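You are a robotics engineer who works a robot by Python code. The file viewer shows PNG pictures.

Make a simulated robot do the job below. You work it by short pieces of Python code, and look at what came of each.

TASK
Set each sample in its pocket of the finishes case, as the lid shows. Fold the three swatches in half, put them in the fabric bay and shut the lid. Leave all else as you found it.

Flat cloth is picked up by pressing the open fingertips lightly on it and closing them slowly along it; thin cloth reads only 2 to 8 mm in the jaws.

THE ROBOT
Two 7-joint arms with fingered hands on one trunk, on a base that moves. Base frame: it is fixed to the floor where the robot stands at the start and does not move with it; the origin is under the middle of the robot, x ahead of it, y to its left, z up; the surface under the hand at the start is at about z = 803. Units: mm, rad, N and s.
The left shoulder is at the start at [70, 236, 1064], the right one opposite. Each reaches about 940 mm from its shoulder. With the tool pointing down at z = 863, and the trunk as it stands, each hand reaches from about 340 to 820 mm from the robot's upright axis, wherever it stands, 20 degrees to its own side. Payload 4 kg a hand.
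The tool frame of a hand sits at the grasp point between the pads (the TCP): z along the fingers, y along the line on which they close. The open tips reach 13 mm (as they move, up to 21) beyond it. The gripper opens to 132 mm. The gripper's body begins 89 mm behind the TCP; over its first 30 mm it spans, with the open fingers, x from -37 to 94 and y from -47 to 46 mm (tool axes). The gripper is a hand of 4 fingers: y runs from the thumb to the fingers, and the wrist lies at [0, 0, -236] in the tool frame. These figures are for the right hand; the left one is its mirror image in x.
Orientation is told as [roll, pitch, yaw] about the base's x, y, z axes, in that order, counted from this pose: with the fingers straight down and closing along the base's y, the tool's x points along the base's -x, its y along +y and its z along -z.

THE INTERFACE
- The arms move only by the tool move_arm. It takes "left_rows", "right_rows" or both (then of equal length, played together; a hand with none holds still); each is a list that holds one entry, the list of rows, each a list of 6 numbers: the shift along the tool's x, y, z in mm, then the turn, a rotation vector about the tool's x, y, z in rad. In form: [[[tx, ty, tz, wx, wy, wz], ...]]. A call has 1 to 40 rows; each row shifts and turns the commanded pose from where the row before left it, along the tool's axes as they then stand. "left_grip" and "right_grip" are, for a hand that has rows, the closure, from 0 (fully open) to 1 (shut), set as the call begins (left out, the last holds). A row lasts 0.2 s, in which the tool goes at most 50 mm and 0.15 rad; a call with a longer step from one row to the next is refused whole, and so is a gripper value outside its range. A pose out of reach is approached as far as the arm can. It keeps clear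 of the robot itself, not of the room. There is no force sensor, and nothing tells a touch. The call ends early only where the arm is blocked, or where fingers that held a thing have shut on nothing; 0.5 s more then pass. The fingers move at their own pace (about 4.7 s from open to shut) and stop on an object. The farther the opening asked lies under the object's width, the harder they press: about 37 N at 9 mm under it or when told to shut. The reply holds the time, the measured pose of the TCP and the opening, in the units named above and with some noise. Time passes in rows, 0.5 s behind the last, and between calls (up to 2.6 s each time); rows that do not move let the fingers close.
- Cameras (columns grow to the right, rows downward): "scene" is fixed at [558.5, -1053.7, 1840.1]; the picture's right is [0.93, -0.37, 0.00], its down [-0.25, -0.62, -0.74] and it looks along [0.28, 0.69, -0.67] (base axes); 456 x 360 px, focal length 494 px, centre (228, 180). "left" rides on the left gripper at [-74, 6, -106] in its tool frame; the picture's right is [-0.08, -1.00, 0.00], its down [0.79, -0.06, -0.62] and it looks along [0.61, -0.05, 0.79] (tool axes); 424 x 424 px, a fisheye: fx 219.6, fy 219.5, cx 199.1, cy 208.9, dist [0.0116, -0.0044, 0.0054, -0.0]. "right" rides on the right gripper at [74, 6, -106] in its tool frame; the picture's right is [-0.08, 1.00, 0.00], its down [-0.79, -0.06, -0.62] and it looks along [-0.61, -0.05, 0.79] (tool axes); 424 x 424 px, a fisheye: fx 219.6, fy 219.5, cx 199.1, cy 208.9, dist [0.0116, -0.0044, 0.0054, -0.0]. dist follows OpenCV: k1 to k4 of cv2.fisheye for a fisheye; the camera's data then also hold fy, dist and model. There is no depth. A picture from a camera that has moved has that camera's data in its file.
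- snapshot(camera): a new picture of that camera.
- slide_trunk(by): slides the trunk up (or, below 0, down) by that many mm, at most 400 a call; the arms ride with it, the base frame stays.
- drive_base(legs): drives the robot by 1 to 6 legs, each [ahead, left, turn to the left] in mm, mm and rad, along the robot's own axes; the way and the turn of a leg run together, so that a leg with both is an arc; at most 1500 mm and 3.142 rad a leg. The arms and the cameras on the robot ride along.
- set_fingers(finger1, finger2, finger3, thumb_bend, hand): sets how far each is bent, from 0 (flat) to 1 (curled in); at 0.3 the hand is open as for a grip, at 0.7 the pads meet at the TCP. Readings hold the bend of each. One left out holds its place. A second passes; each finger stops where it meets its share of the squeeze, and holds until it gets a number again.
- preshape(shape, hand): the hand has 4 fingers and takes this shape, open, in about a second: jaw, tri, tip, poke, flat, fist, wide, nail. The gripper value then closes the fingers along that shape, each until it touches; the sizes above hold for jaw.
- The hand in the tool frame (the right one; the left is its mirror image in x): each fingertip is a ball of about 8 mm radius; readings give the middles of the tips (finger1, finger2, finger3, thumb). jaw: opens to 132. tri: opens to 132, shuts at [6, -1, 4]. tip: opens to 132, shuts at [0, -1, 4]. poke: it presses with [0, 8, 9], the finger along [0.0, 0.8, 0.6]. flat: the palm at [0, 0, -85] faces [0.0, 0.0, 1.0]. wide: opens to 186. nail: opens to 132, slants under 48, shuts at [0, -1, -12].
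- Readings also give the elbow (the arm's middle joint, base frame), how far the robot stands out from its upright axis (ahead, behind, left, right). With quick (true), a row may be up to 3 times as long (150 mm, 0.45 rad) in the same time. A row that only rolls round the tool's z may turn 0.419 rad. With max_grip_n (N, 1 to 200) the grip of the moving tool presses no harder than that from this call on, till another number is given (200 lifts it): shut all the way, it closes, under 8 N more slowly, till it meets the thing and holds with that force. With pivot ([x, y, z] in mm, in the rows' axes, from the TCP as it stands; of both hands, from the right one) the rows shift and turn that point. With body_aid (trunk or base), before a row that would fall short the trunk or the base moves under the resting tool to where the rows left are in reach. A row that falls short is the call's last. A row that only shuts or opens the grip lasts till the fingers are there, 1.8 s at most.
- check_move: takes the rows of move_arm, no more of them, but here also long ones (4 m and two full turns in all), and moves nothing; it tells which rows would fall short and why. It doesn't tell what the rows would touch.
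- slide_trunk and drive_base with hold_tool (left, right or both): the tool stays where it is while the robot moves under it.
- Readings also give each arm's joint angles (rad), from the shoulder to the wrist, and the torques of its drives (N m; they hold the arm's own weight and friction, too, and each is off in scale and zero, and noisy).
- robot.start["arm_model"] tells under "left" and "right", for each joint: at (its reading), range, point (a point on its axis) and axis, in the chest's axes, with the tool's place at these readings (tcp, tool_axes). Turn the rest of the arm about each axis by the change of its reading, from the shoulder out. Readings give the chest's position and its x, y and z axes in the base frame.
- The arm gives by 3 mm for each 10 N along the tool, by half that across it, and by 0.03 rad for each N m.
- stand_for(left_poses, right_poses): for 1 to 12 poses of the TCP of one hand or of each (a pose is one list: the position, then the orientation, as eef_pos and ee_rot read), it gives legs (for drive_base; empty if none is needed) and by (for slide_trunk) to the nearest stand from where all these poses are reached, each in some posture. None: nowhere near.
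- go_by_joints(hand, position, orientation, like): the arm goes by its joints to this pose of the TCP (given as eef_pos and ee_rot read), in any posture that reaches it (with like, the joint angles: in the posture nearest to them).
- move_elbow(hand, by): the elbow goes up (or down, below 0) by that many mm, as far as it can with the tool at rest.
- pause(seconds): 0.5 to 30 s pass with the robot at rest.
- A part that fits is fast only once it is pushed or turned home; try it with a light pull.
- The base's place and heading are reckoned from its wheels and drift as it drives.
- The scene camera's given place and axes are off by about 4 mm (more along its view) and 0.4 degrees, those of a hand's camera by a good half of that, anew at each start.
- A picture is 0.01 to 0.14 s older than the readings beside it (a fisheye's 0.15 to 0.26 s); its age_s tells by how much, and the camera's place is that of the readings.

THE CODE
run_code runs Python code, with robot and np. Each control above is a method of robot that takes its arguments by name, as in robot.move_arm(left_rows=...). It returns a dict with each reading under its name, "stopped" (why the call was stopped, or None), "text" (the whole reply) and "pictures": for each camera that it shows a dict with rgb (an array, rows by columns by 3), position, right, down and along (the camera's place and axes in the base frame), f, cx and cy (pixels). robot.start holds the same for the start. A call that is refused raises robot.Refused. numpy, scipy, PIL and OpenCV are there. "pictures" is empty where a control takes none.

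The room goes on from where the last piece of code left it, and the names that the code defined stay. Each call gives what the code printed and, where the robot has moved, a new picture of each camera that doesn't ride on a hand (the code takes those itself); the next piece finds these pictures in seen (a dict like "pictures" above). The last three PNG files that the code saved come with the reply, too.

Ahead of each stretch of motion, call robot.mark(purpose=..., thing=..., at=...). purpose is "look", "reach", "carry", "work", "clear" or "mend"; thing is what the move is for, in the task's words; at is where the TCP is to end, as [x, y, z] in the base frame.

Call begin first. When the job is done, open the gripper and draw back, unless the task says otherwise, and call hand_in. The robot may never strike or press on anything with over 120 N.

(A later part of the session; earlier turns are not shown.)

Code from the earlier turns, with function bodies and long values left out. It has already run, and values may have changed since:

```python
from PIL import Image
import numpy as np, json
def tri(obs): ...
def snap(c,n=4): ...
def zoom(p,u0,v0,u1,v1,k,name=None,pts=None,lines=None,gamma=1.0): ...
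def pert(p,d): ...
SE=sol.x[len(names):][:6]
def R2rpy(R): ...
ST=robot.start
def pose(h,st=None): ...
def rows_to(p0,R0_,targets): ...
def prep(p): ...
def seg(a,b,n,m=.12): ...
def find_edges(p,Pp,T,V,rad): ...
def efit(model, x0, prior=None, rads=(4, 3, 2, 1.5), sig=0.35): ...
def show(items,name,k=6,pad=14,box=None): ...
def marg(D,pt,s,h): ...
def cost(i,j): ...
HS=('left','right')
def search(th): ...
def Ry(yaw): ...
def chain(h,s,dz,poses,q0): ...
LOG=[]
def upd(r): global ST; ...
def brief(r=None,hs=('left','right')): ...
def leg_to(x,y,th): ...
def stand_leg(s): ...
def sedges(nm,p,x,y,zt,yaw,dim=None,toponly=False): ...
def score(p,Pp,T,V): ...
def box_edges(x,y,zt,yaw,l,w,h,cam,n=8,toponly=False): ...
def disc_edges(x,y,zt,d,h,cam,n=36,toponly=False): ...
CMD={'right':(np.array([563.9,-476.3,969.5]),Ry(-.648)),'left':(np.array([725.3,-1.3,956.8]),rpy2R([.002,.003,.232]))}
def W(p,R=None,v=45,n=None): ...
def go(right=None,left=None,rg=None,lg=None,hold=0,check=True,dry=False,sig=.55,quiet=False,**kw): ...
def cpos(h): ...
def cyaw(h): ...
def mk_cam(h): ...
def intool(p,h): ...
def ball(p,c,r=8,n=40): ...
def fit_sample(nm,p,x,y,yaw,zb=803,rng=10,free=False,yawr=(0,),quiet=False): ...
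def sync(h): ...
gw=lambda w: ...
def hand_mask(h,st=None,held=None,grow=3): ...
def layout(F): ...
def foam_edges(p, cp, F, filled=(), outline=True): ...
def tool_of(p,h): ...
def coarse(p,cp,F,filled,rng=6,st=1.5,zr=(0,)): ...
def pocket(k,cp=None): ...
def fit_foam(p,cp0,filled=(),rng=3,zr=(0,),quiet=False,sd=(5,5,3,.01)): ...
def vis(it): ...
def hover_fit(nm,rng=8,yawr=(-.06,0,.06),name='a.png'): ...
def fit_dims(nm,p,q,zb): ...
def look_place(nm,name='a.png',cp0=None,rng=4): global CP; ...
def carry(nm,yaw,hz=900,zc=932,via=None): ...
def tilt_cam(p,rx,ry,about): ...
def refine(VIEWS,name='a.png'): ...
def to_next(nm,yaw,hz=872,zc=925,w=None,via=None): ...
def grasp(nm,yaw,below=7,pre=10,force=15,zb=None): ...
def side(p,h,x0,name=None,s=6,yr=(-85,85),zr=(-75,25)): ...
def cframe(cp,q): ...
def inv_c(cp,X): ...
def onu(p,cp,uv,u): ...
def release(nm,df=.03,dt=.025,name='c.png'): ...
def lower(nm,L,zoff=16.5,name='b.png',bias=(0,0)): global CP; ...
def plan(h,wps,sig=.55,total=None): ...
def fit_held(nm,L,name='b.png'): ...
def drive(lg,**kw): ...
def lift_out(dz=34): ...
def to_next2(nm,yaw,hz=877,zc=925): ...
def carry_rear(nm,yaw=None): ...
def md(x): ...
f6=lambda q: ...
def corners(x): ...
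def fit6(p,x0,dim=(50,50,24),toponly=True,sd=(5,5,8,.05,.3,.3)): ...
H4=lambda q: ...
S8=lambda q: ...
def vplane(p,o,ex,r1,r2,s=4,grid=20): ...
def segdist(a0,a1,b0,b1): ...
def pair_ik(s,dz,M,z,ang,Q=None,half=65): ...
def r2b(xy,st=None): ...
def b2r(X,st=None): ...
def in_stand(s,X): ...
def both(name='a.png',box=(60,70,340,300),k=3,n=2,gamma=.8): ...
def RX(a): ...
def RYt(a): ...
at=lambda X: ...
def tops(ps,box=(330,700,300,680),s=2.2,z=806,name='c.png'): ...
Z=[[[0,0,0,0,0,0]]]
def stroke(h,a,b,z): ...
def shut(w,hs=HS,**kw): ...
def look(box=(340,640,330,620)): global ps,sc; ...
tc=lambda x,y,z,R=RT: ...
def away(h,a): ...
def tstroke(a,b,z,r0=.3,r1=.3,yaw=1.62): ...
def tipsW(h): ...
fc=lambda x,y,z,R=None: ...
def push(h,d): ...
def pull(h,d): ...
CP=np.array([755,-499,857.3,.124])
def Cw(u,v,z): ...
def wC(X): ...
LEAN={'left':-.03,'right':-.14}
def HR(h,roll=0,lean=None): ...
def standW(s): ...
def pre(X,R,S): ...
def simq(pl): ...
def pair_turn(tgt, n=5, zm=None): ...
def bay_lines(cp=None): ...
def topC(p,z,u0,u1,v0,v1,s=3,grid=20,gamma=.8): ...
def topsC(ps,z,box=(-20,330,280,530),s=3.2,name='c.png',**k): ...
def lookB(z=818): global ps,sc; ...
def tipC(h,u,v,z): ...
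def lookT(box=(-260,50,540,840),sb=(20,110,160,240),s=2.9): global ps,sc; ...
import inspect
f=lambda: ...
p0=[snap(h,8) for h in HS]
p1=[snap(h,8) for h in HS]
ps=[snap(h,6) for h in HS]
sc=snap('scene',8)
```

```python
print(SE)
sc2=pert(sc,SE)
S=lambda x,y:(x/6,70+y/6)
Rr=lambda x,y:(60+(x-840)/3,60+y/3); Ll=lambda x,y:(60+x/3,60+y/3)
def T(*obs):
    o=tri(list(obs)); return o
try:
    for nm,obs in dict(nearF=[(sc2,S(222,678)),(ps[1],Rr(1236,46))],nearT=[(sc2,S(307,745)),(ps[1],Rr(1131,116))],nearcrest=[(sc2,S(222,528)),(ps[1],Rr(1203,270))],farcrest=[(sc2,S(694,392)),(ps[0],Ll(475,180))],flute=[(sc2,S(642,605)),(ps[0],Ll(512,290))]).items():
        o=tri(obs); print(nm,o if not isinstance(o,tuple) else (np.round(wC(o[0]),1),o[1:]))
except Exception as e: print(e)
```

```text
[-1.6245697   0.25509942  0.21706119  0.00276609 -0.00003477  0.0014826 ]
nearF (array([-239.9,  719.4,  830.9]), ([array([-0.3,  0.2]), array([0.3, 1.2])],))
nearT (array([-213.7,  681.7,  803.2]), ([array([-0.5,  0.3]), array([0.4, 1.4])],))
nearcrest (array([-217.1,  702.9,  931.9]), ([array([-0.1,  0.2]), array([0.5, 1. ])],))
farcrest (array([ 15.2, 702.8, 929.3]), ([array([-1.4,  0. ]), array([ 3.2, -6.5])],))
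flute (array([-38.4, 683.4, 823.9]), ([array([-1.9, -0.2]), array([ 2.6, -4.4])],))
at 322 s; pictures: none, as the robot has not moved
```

```python
SP=(-350,660,-.55); SW=standW(SP)
UH={'left':226,'right':65}
path=[(483,955,-.1),(470,925,-.2),(440,880,-.2),(402,856,-.05),(378,849,.15),(366,847,.3)]
def chk(h,poses):
    rows=np.array(rows_to(*CMD[h],poses)); return {h+'_rows':[rows.tolist()]}
a={}
for h in HS:
    poses=[pre(Cw(UH[h],v,z),HR(h,ro),SW) for v,z,ro in path]
    print(h,np.round(wC(poses[0][0]),1),np.round(R2rpy(poses[0][1]),3),np.round(R2rpy(CMD[h][1]),3))
    a.update(chk(h,poses))
c=robot.check_move(**a); print(c['text'][:800])
```

```text
left [-18. 713. 955.] [ 0.1   -0.1    0.142] [ 0.1   -0.1    0.124]
right [-179.   710.1  955. ] [ 0.1   -0.12   0.142] [ 0.1   -0.12   0.124]
every row is in reach
left fingertips at the last pose, as now bent (base frame): [[689.0, 98.0, 841.0], [666.0, 99.0, 836.0], [644.0, 92.0, 835.0], [666.0, 92.0, 848.0]]
right fingertips at the last pose, as now bent (base frame): [[483.0, 69.0, 837.0], [505.0, 77.0, 836.0], [528.0, 75.0, 842.0], [505.0, 71.0, 850.0]]
at 322 s; pictures: scene
```

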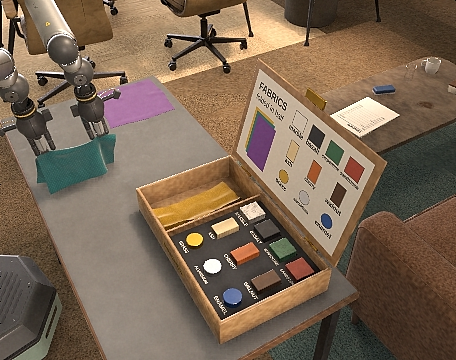

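```python
robot.mark(purpose='carry',thing='teal swatch',at=Cw(145,556,955).tolist())
t={h:pre(Cw(UH[h],483,955),HR(h,-.1),SW) for h in HS}
r=go(right=[W(*t['right'],n=2)],left=[W(*t['left'],n=2)])
drive(leg_to(*standW((-350,738,-.55))))
for h in HS: print(h, np.round(wC(pose(h)[0]),1))
ps=[snap(h,6) for h in HS]
Image.fromarray(np.concatenate([np.array(zoom(p,30,20,390,330,2.4,gamma=.85)) for p in ps],1)).save('b.png')
topsC(ps,887,(-40,330,380,620),3.2)
sc=snap('scene',8); zoom(sc,90,90,260,250,6,'a.png',gamma=.9)
```

```text
right rows 4 at [490.1 181.8 954.8] rot [0.103, -0.115, 0.133] err [ 0.5 -1.7 -0.2] [ 0.002  0.005 -0.009] w 10.4 bend [0.7, 0.66, 0.7, 0.77] t 322.7
left rows 4 at [649.4 204.4 954.7] rot [0.101, -0.105, 0.145] err [ 0.4 -1.9 -0.3] [ 0.002 -0.005  0.003] w 10.0 bend [0.7, 0.66, 0.69, 0.78] t 322.7
left [915.6, 86.6, 953.9] [0.105, -0.101, 0.133] cmd rot [ 0.1  -0.1   0.13] w 10.0
right [756.1, 66.4, 954.1] [0.103, -0.115, 0.119] cmd rot [ 0.1  -0.12  0.13] w 10.4
base [318.8, 191.4, -0.42] t 325.7
left [231.8 561.2 953.9]
right [ 71.  560.9 954.1]
Traceback (most recent call last):
  File "code160", line 7, in <module>
    Image.fromarray(np.concatenate([np.array(zoom(p,30,20,390,330,2.4,gamma=.85)) for p in ps],1)).save('b.png')
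                                             ~~~~^^^^^^^^^^^^^^^^^^^^^^^^^^^^^^^
  File "code3", line 10, in zoom
    im=Image.fromarray(a).crop((u0,v0,u1,v1)).resize(((u1-u0)*k,(v1-v0)*k),Image.LANCZOS)
TypeError: 'float' object cannot be interpreted as an integer
at 327 s; pictures: scene
```

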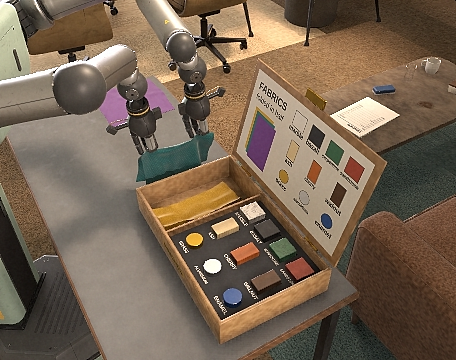

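```python
ps=[snap(h,6) for h in HS]
Image.fromarray(np.concatenate([np.array(zoom(p,30,20,390,330,2,gamma=.85)) for p in ps],1)).save('b.png')
topsC(ps,887,(-40,330,380,620),3.2)
sc=snap('scene',8); zoom(sc,90,90,260,250,6,'a.png',gamma=.9)
```

```text
at 327 s; pictures: b.png, c.png, a.png
```

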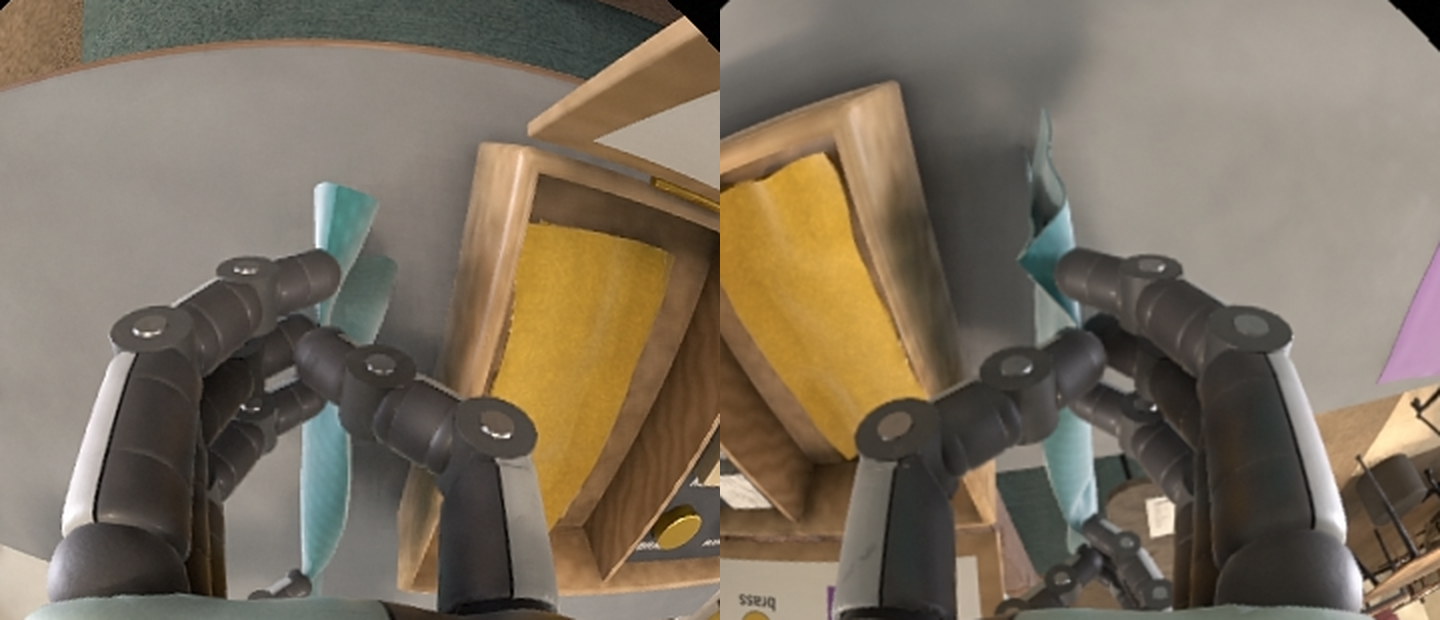

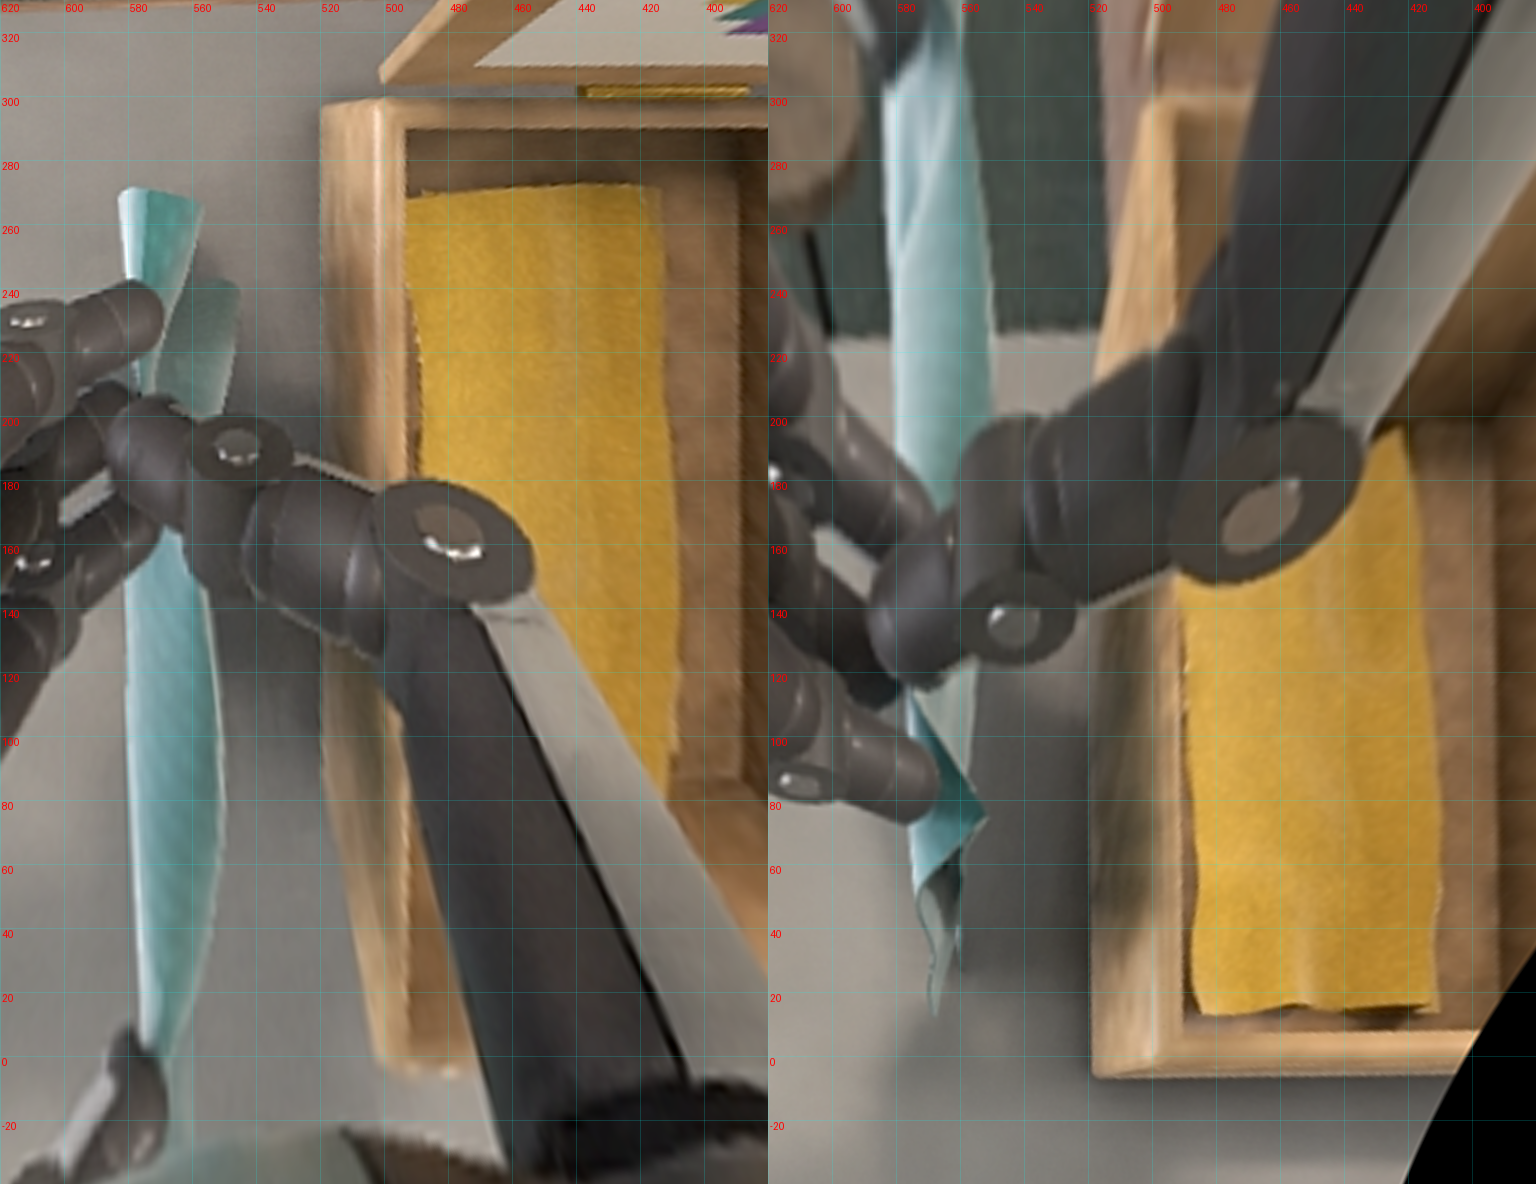

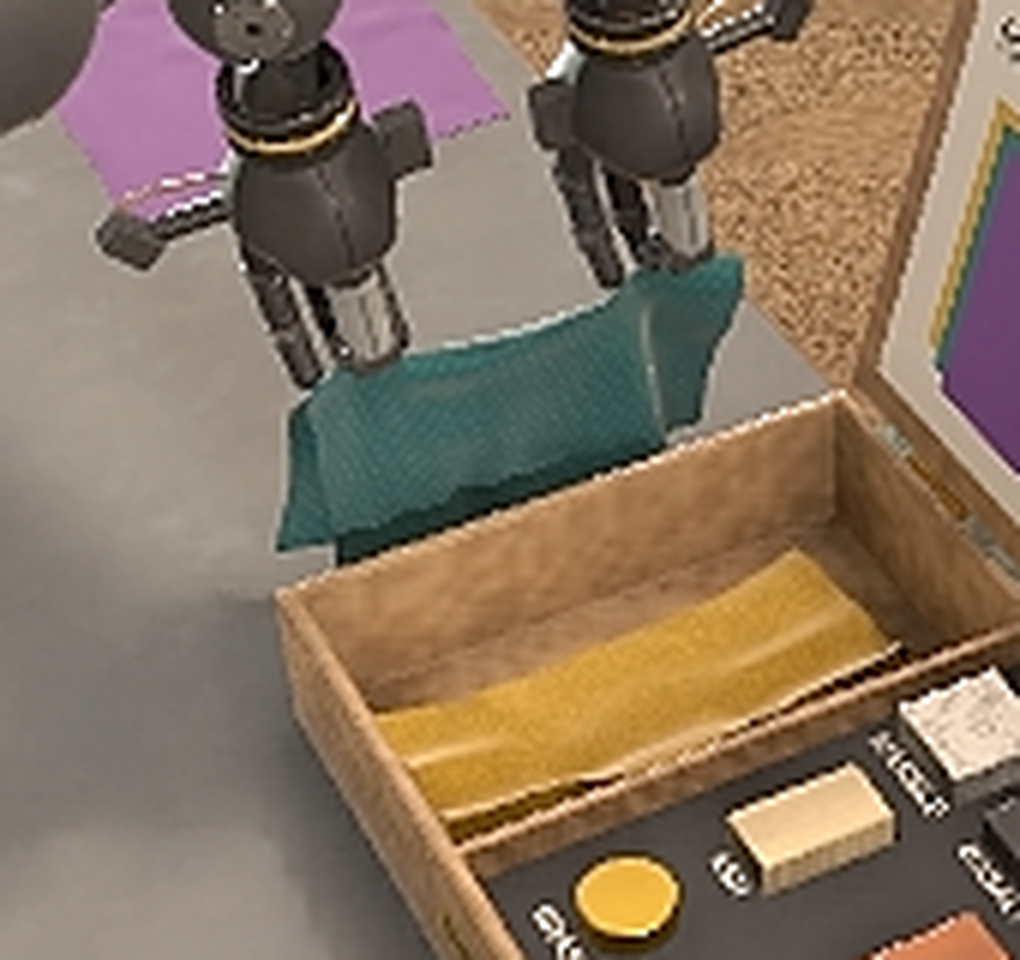

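```python
robot.mark(purpose='carry',thing='teal swatch',at=Cw(145,483,955).tolist())
drive(leg_to(*standW(SP)))
for h in HS: print(h, np.round(wC(pose(h)[0]),1))
ps=[snap(h,6) for h in HS]
Image.fromarray(np.concatenate([np.array(zoom(p,30,20,390,330,2,gamma=.85)) for p in ps],1)).save('b.png')
topsC(ps,887,(-40,330,380,620),3.2)
sc=snap('scene',8); zoom(sc,110,100,270,250,6,'a.png',gamma=.9)
```

```text
left [920.2, 0.1, 954.1] [0.105, -0.101, 0.124] cmd rot [ 0.1   -0.1    0.119] w 10.0
right [760.5, -19.1, 954.3] [0.105, -0.117, 0.112] cmd rot [ 0.1   -0.12   0.119] w 10.4
base [328.6, 114.8, -0.431] t 328.8
left [225.7 474.8 954.1]
right [ 64.8 475.5 954.3]
at 329 s; pictures: scene, b.png, c.png, a.png
```

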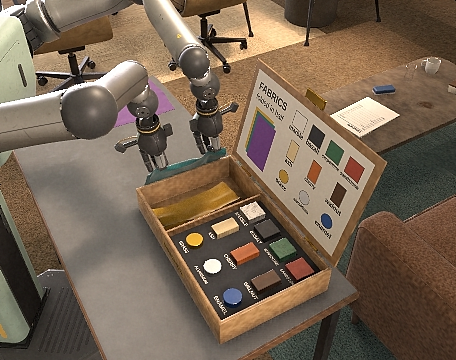

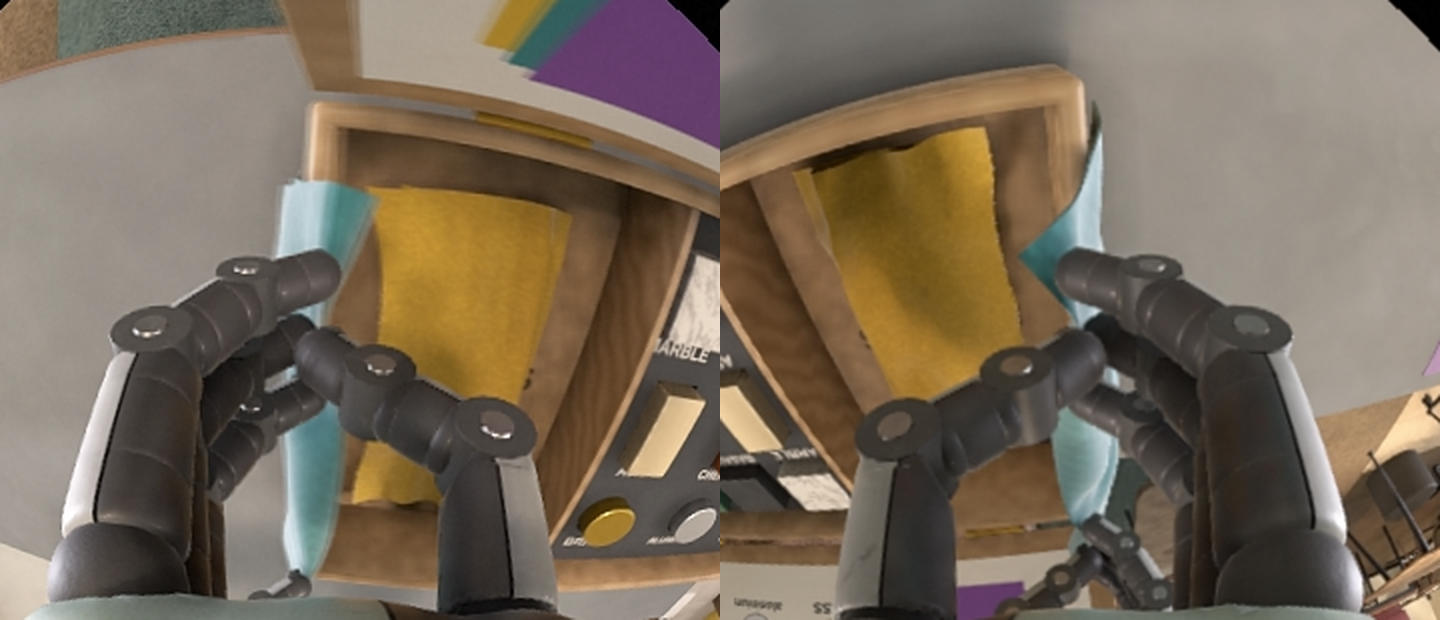

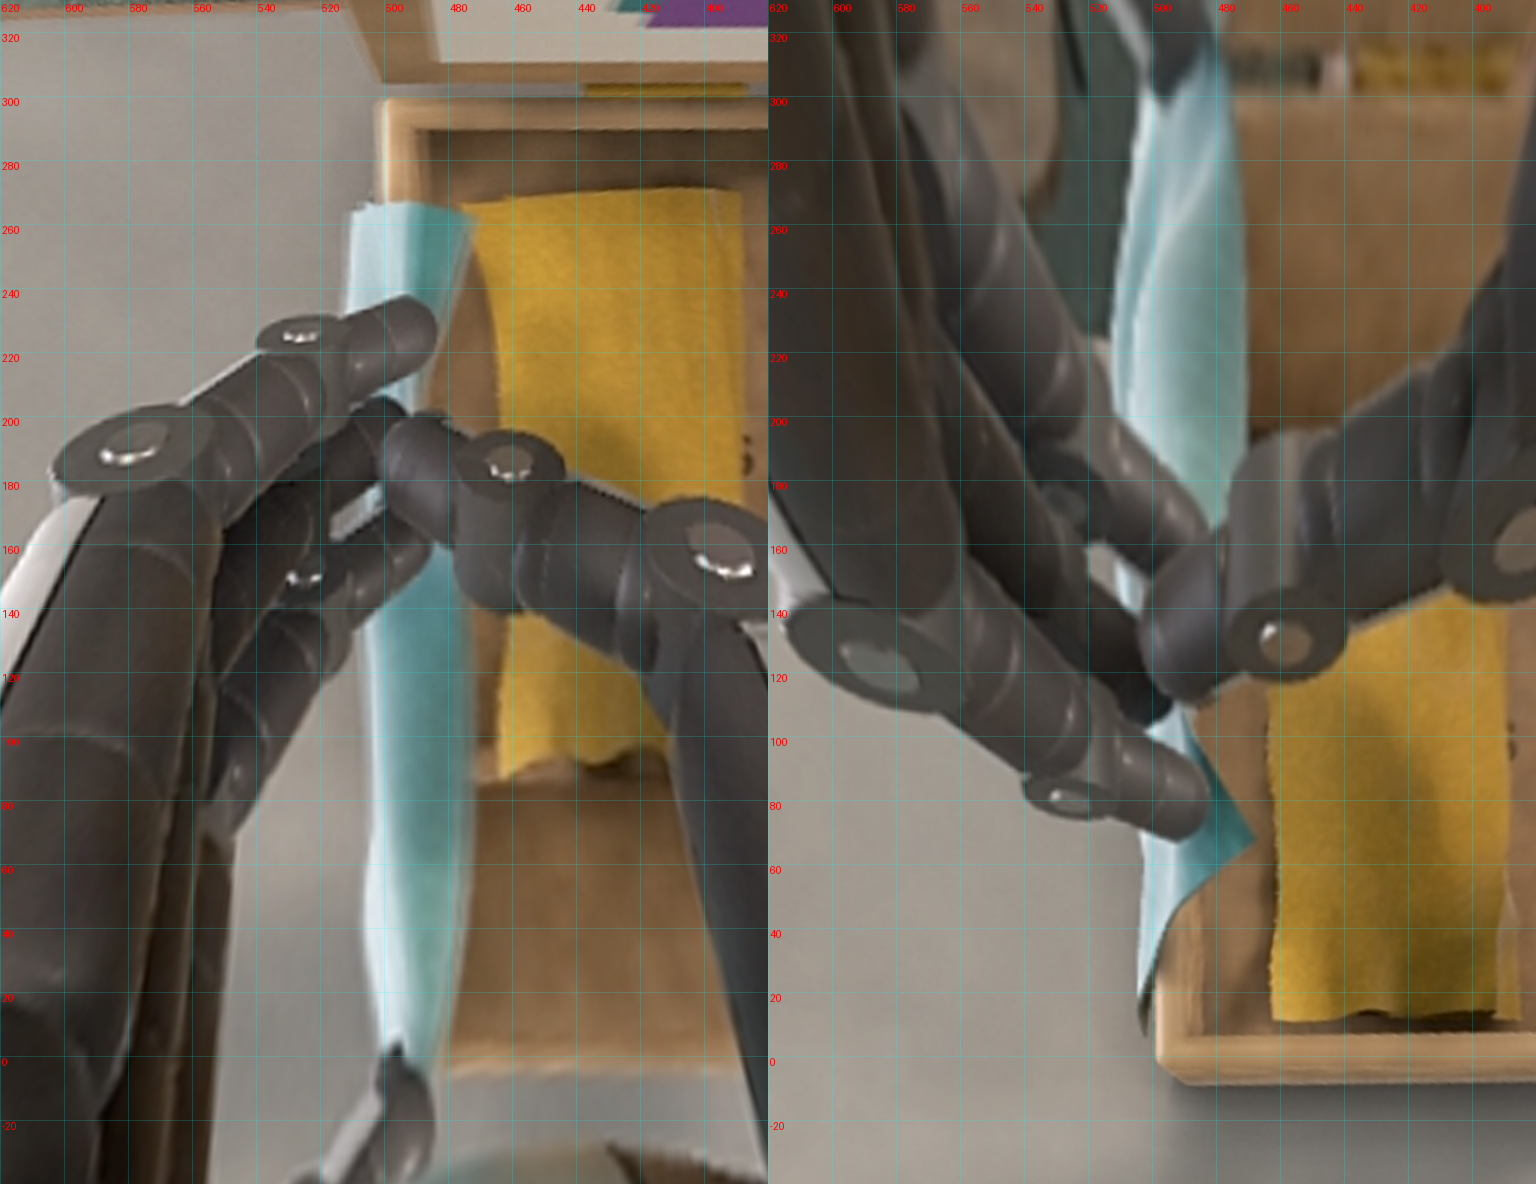

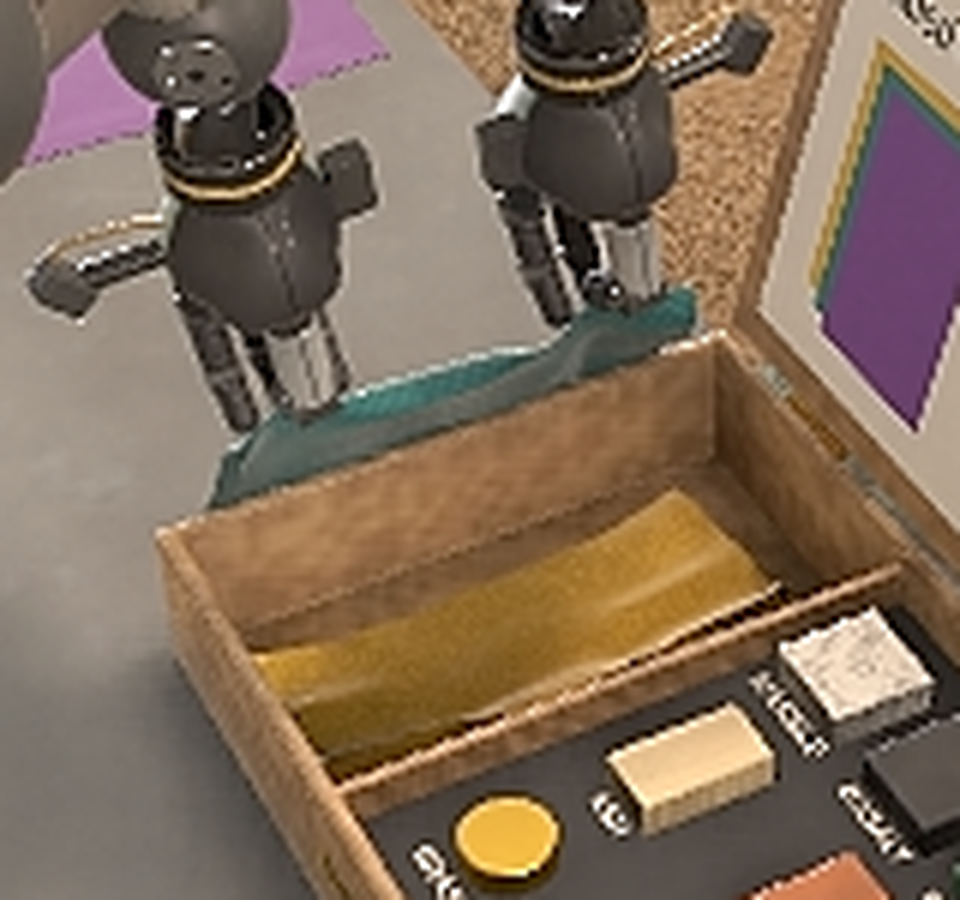

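```python
robot.mark(purpose='carry',thing='teal swatch',at=Cw(145,366,847).tolist())
def lay(path,v=16,**k): return go(**{h:[W(Cw(UH[h],vv,z),HR(h,ro),v=v) for vv,z,ro in path] for h in HS},**k)
r=lay([(452,932,-.2),(424,890,-.2)])
ps=[snap(h,6) for h in HS]
Image.fromarray(np.concatenate([np.array(zoom(p,30,20,390,330,2,gamma=.85)) for p in ps],1)).save('b.png')
topsC(ps,887,(-40,330,340,580),3.2)
sc=snap('scene',8); zoom(sc,110,100,270,250,6,'a.png',gamma=.9)
```

```text
right rows 7 at [766.5 -69.3 890.4] rot [0.203, -0.113, 0.118] err [-0.6  0.9  0.4] [ 0.002  0.007 -0.006] w 10.4 bend [0.7, 0.65, 0.7, 0.78] t 331.3
left rows 7 at [926.6 -49.3 890.1] rot [0.202, -0.101, 0.131] err [-0.2  1.   0.1] [ 0.002 -0.001  0.007] w 10.0 bend [0.7, 0.66, 0.69, 0.78] t 331.3
at 332 s; pictures: scene, b.png, c.png, a.png
```

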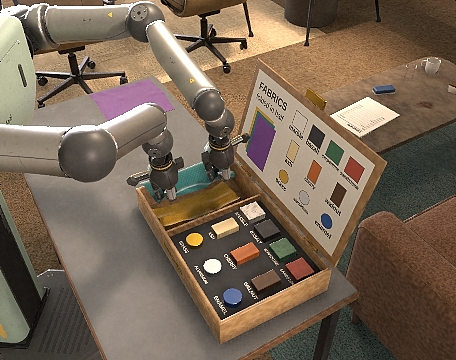

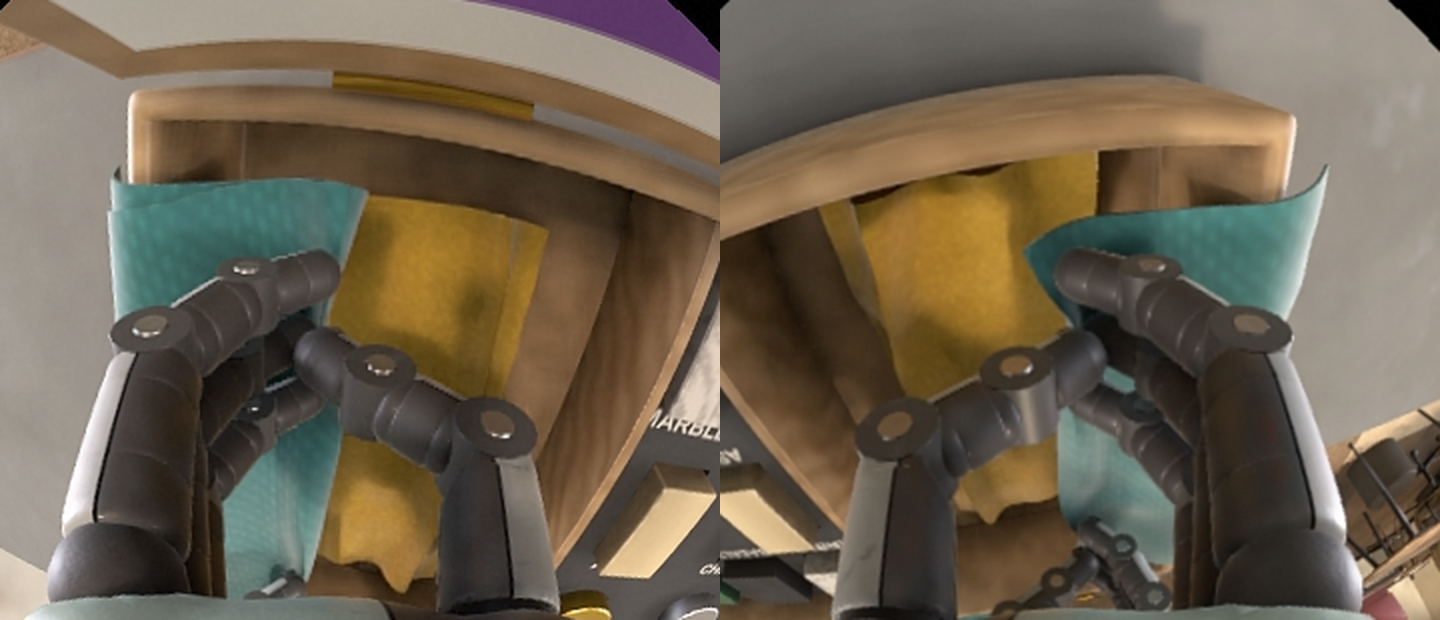

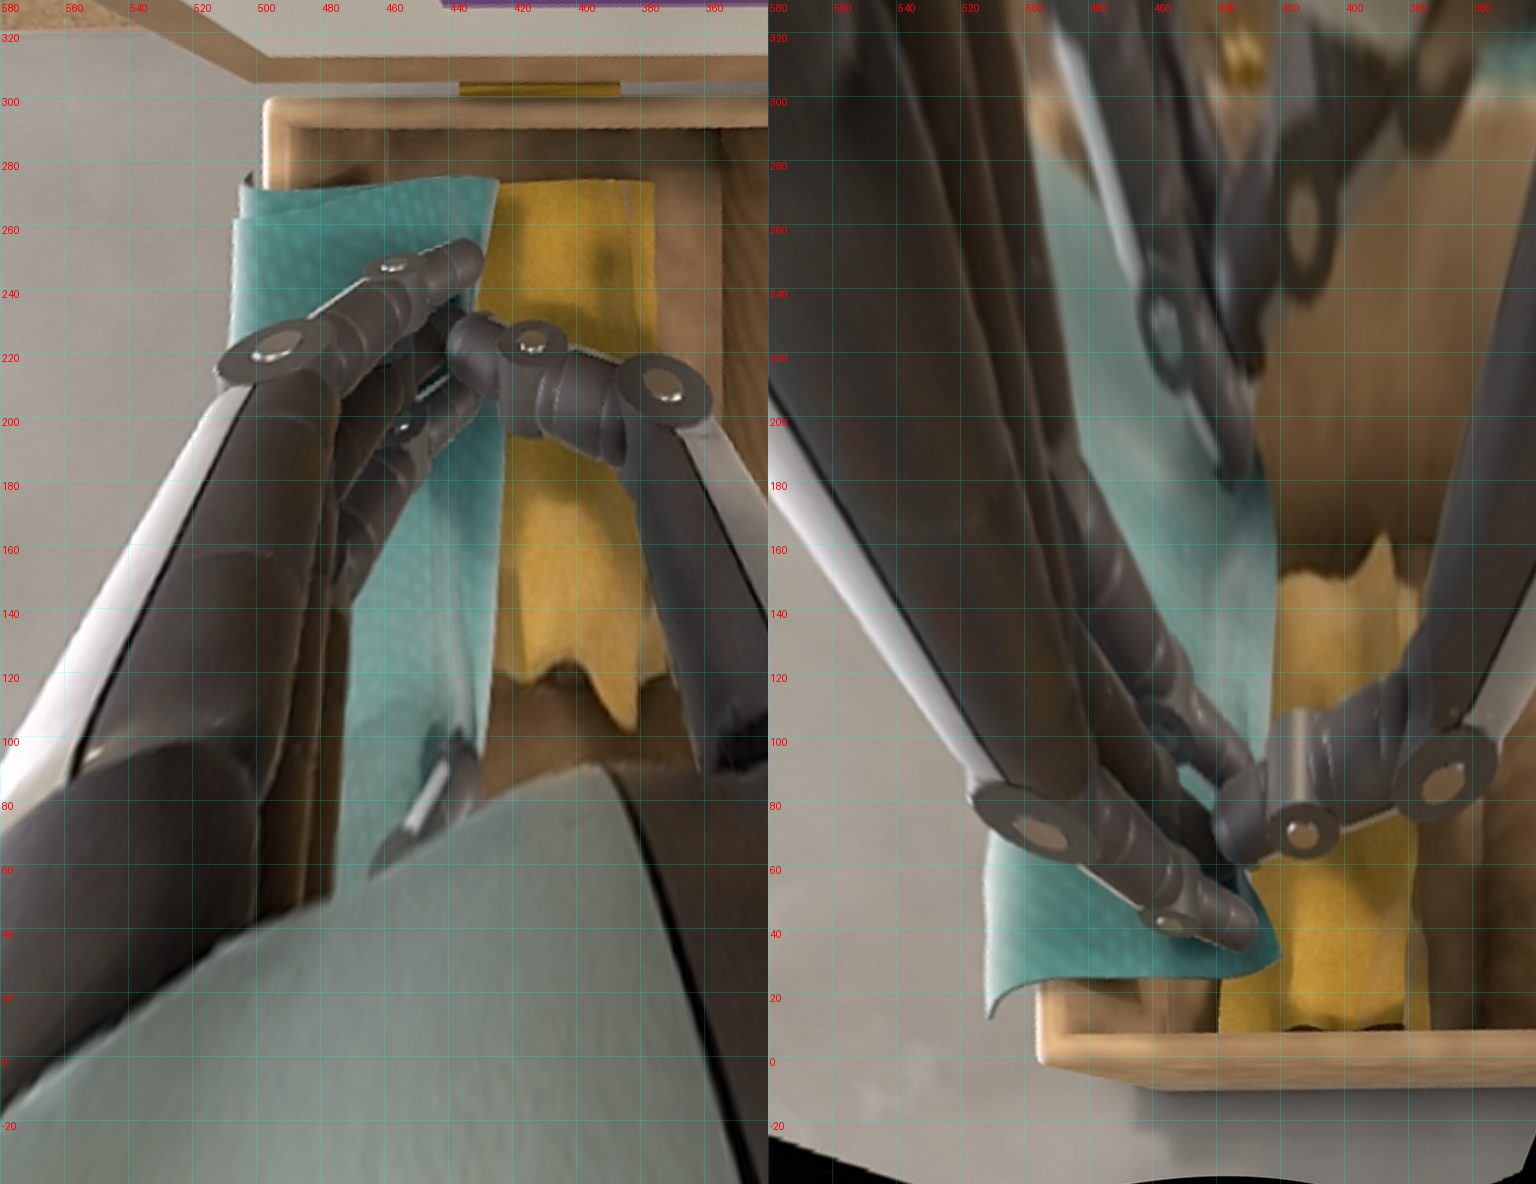

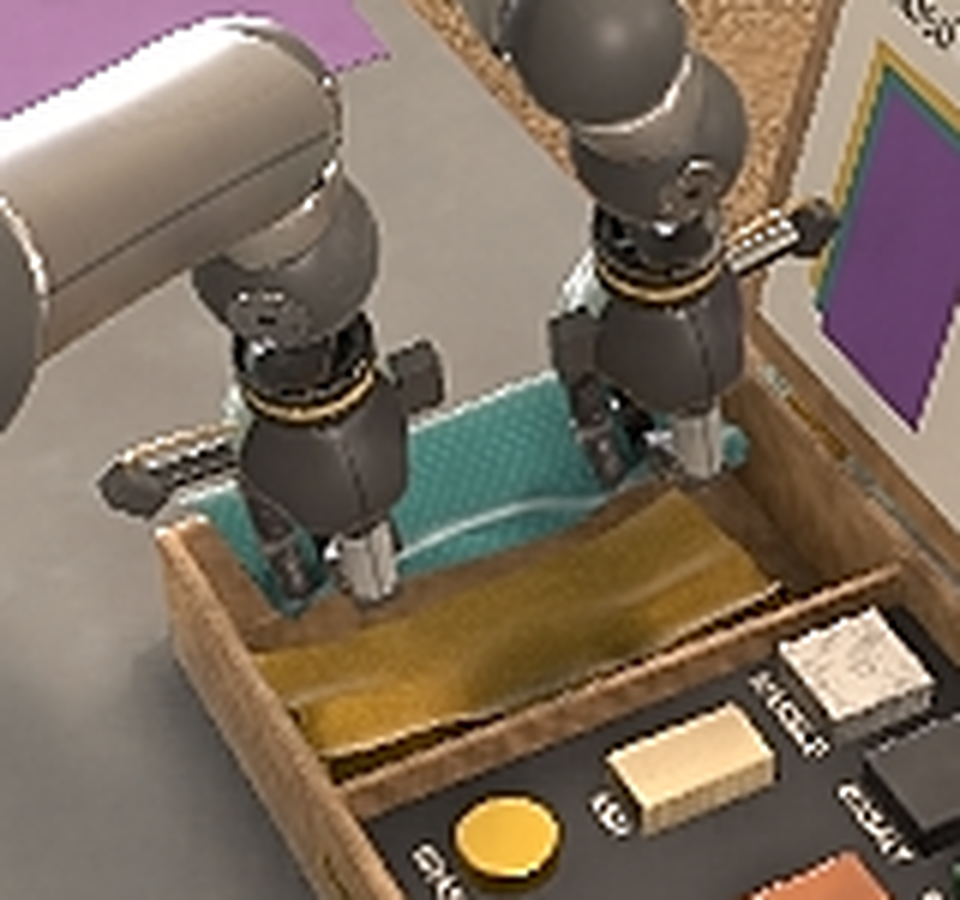

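```python
robot.mark(purpose='carry',thing='teal swatch',at=Cw(145,364,849).tolist())
r=lay([(402,866,-.05),(378,853,.15),(364,849,.3)],v=14)
lookB(825)
```

```text
right rows 7 at [ 773.7 -128.   849. ] rot [-0.293, -0.117, 0.119] err [-0.8  1.8  0. ] [ 0.007  0.004 -0.004] w 10.4 bend [0.7, 0.66, 0.7, 0.77] t 333.5
left rows 7 at [ 935.5 -107.9  848. ] rot [-0.297, -0.105, 0.131] err [ 1.3  1.9 -1. ] [ 0.004 -0.005  0.007] w 10.0 bend [0.7, 0.66, 0.69, 0.78] t 333.5
at 334 s; pictures: scene, b.png, c.png, a.png
```

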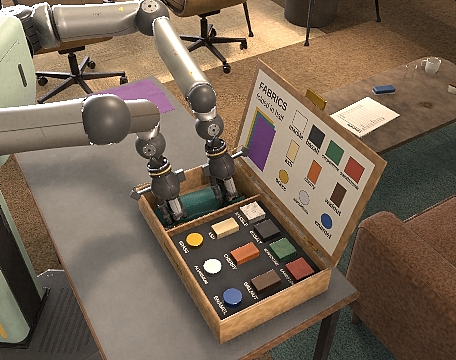

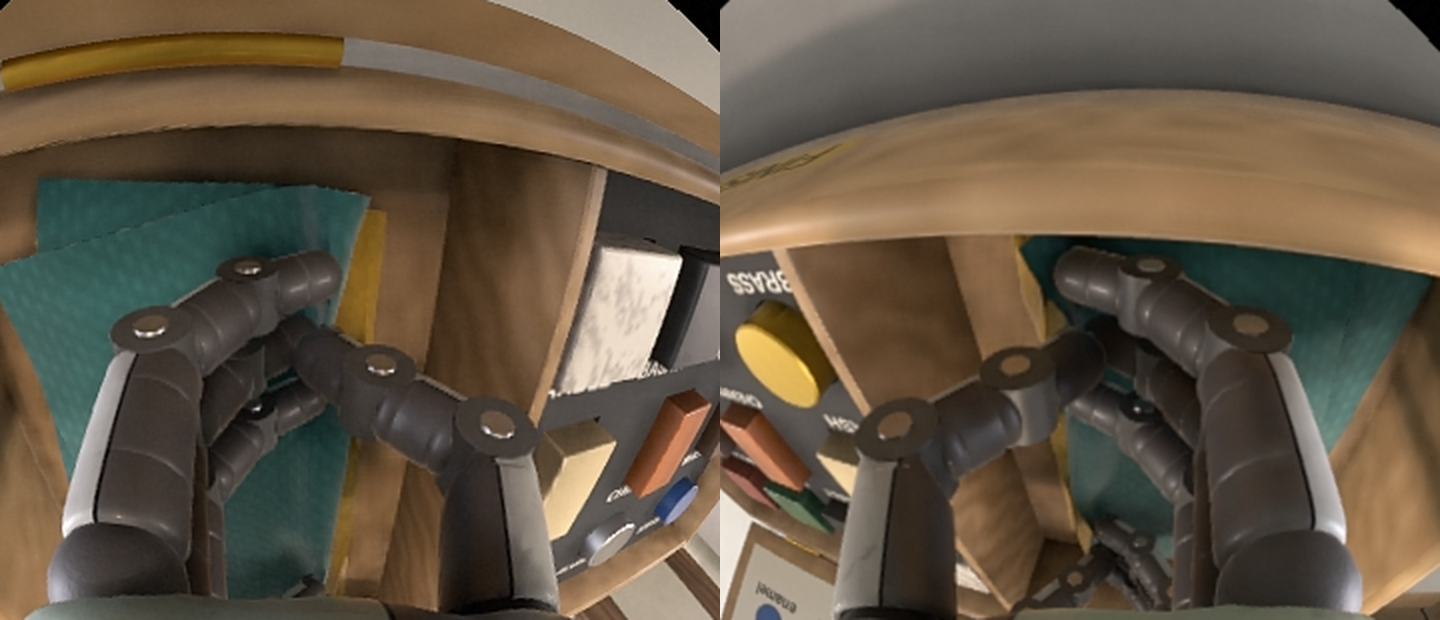

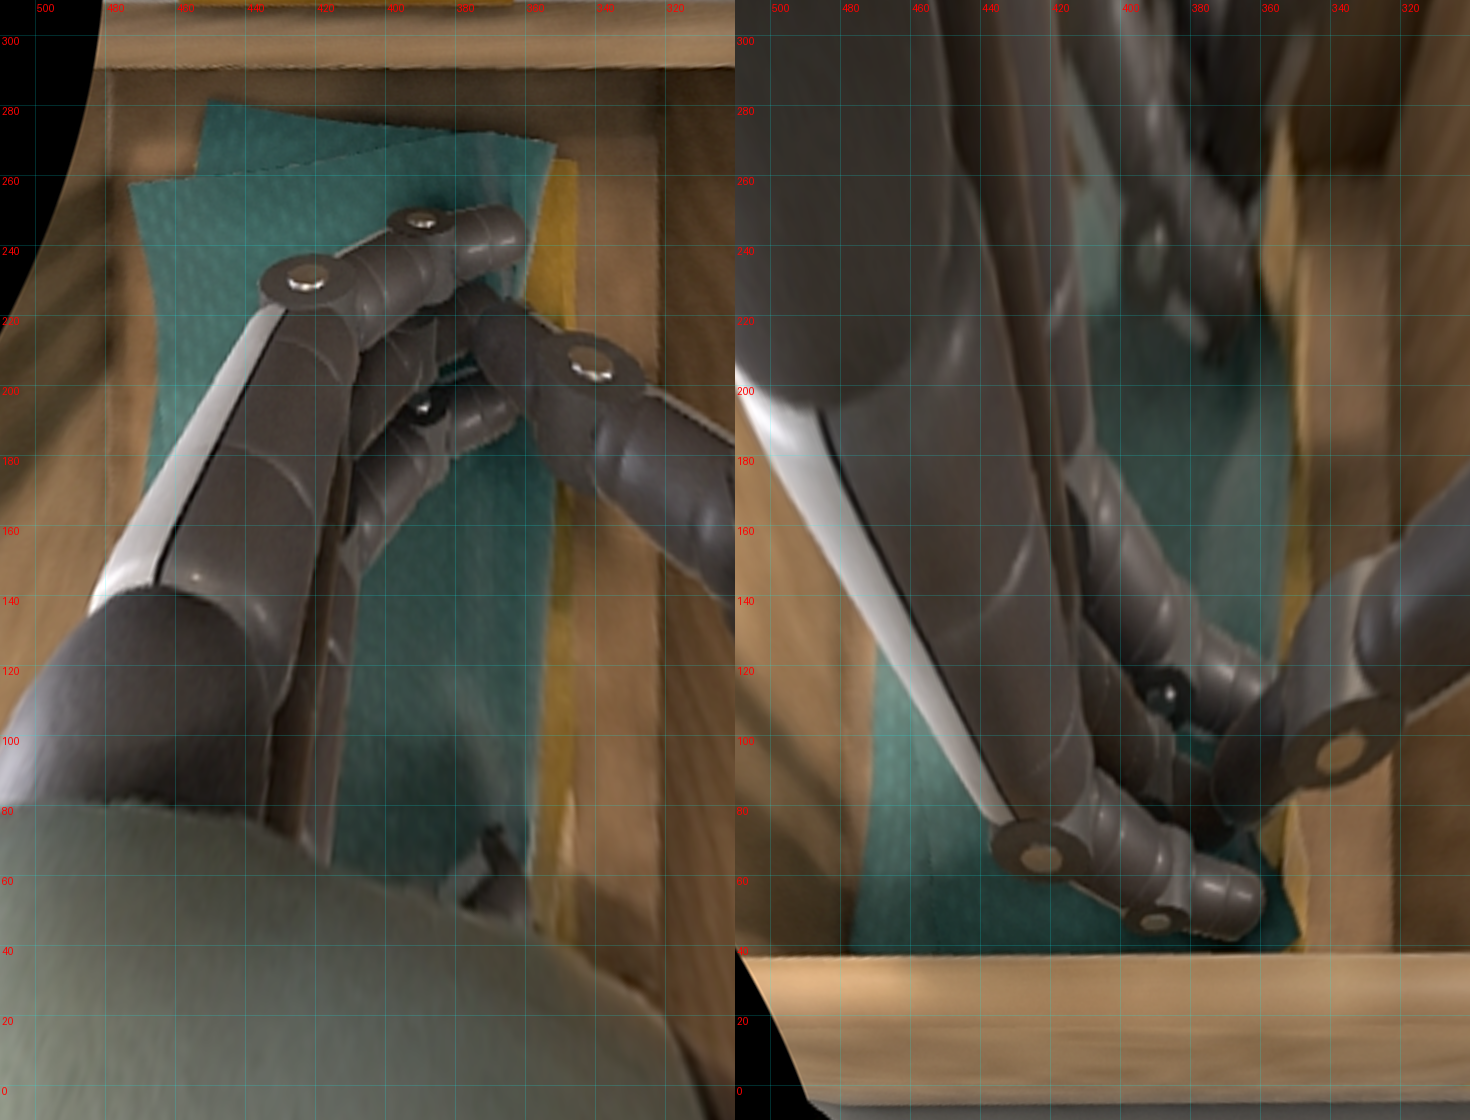

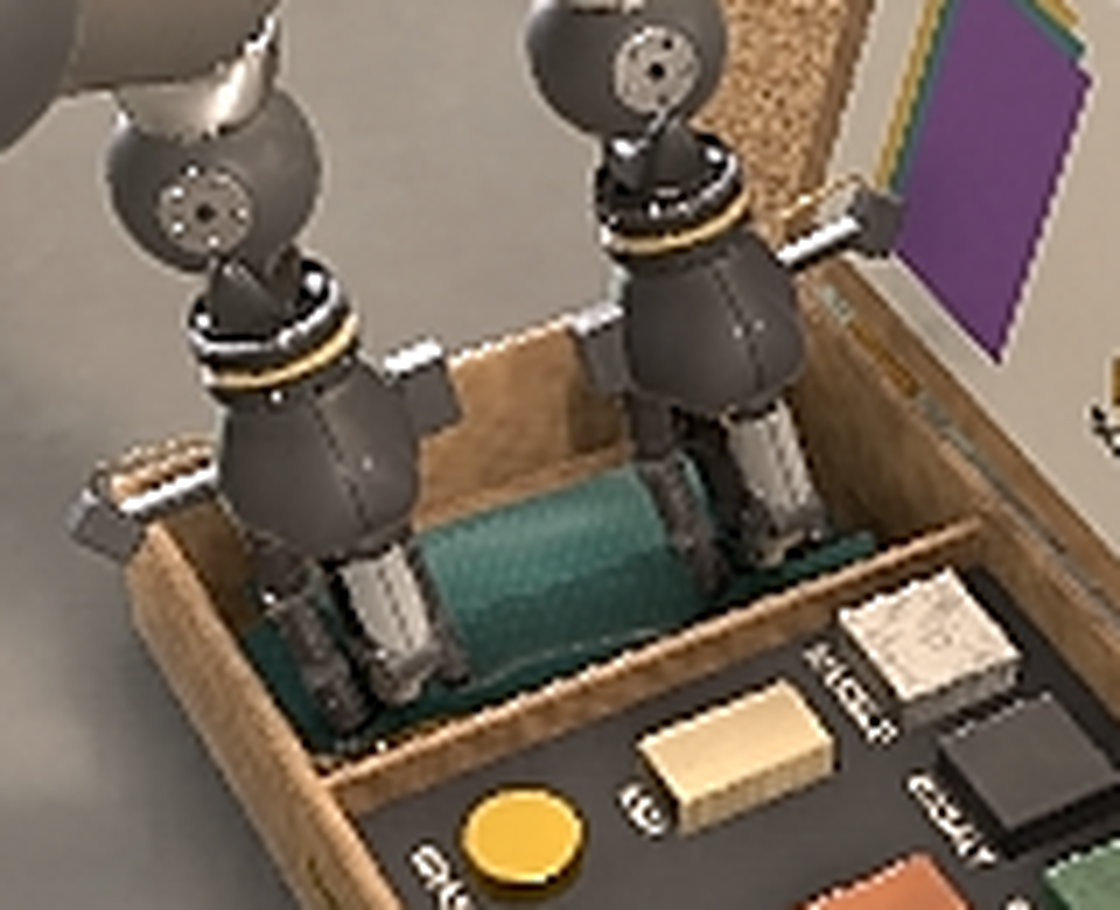

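```python
robot.mark(purpose='clear',thing='teal swatch',at=Cw(145,380,905).tolist())
r=upd(robot.move_arm(left_rows=[[Z]],right_rows=[[Z]],left_grip=gw(15),right_grip=gw(15)))
brief()
for h in HS: print(h, np.round([wC(t) for t in tipsW(h)],1))
lookB(825)
```

```text
Traceback (most recent call last):
  File "code165", line 2, in <module>
    r=upd(robot.move_arm(left_rows=[[Z]],right_rows=[[Z]],left_grip=gw(15),right_grip=gw(15)))
          ~~~~~~~~~~~~~~^^^^^^^^^^^^^^^^^^^^^^^^^^^^^^^^^^^^^^^^^^^^^^^^^^^^^^^^^^^^^^^^^^^^^
Refused: a row must be a list of 6 entries
at 334 s; pictures: none, as the robot has not moved
```

```python
print(Z,gw(15))
Z0=[[[0.]*6]]
r=upd(robot.move_arm(left_rows=Z0,right_rows=Z0,left_grip=gw(15),right_grip=gw(15)))
brief()
for h in HS: print(h, np.round([wC(t) for t in tipsW(h)],1))
lookB(825)
```

```text
[[[0, 0, 0, 0, 0, 0]]] 0.8863636363636364
left [935.5, -107.9, 848.1] [-0.295, -0.105, 0.131] w 15.6 bend [0.65, 0.66, 0.66, 0.66] q [1.656, 0.312, -2.096, 1.417, -0.805, 0.012, -1.452]
right [773.7, -128.1, 849.0] [-0.293, -0.117, 0.119] w 16.0 bend [0.66, 0.66, 0.66, 0.65] q [1.747, -0.005, -2.147, 1.712, -1.197, -0.133, 1.168]
t 334.3 base [328.6, 115.1, -0.429] chest [333.0, 109.1, 1260.6]
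left [[251.5 379.9 840.8]
 [228.3 378.2 838.5]
 [205.4 378.1 836. ]
 [227.3 347.2 849.8]]
right [[ 42.8 378.7 837.7]
 [ 65.2 378.2 840.3]
 [ 88.9 378.6 841.8]
 [ 64.6 346.8 851.2]]
at 334 s; pictures: scene, b.png, c.png, a.png
```

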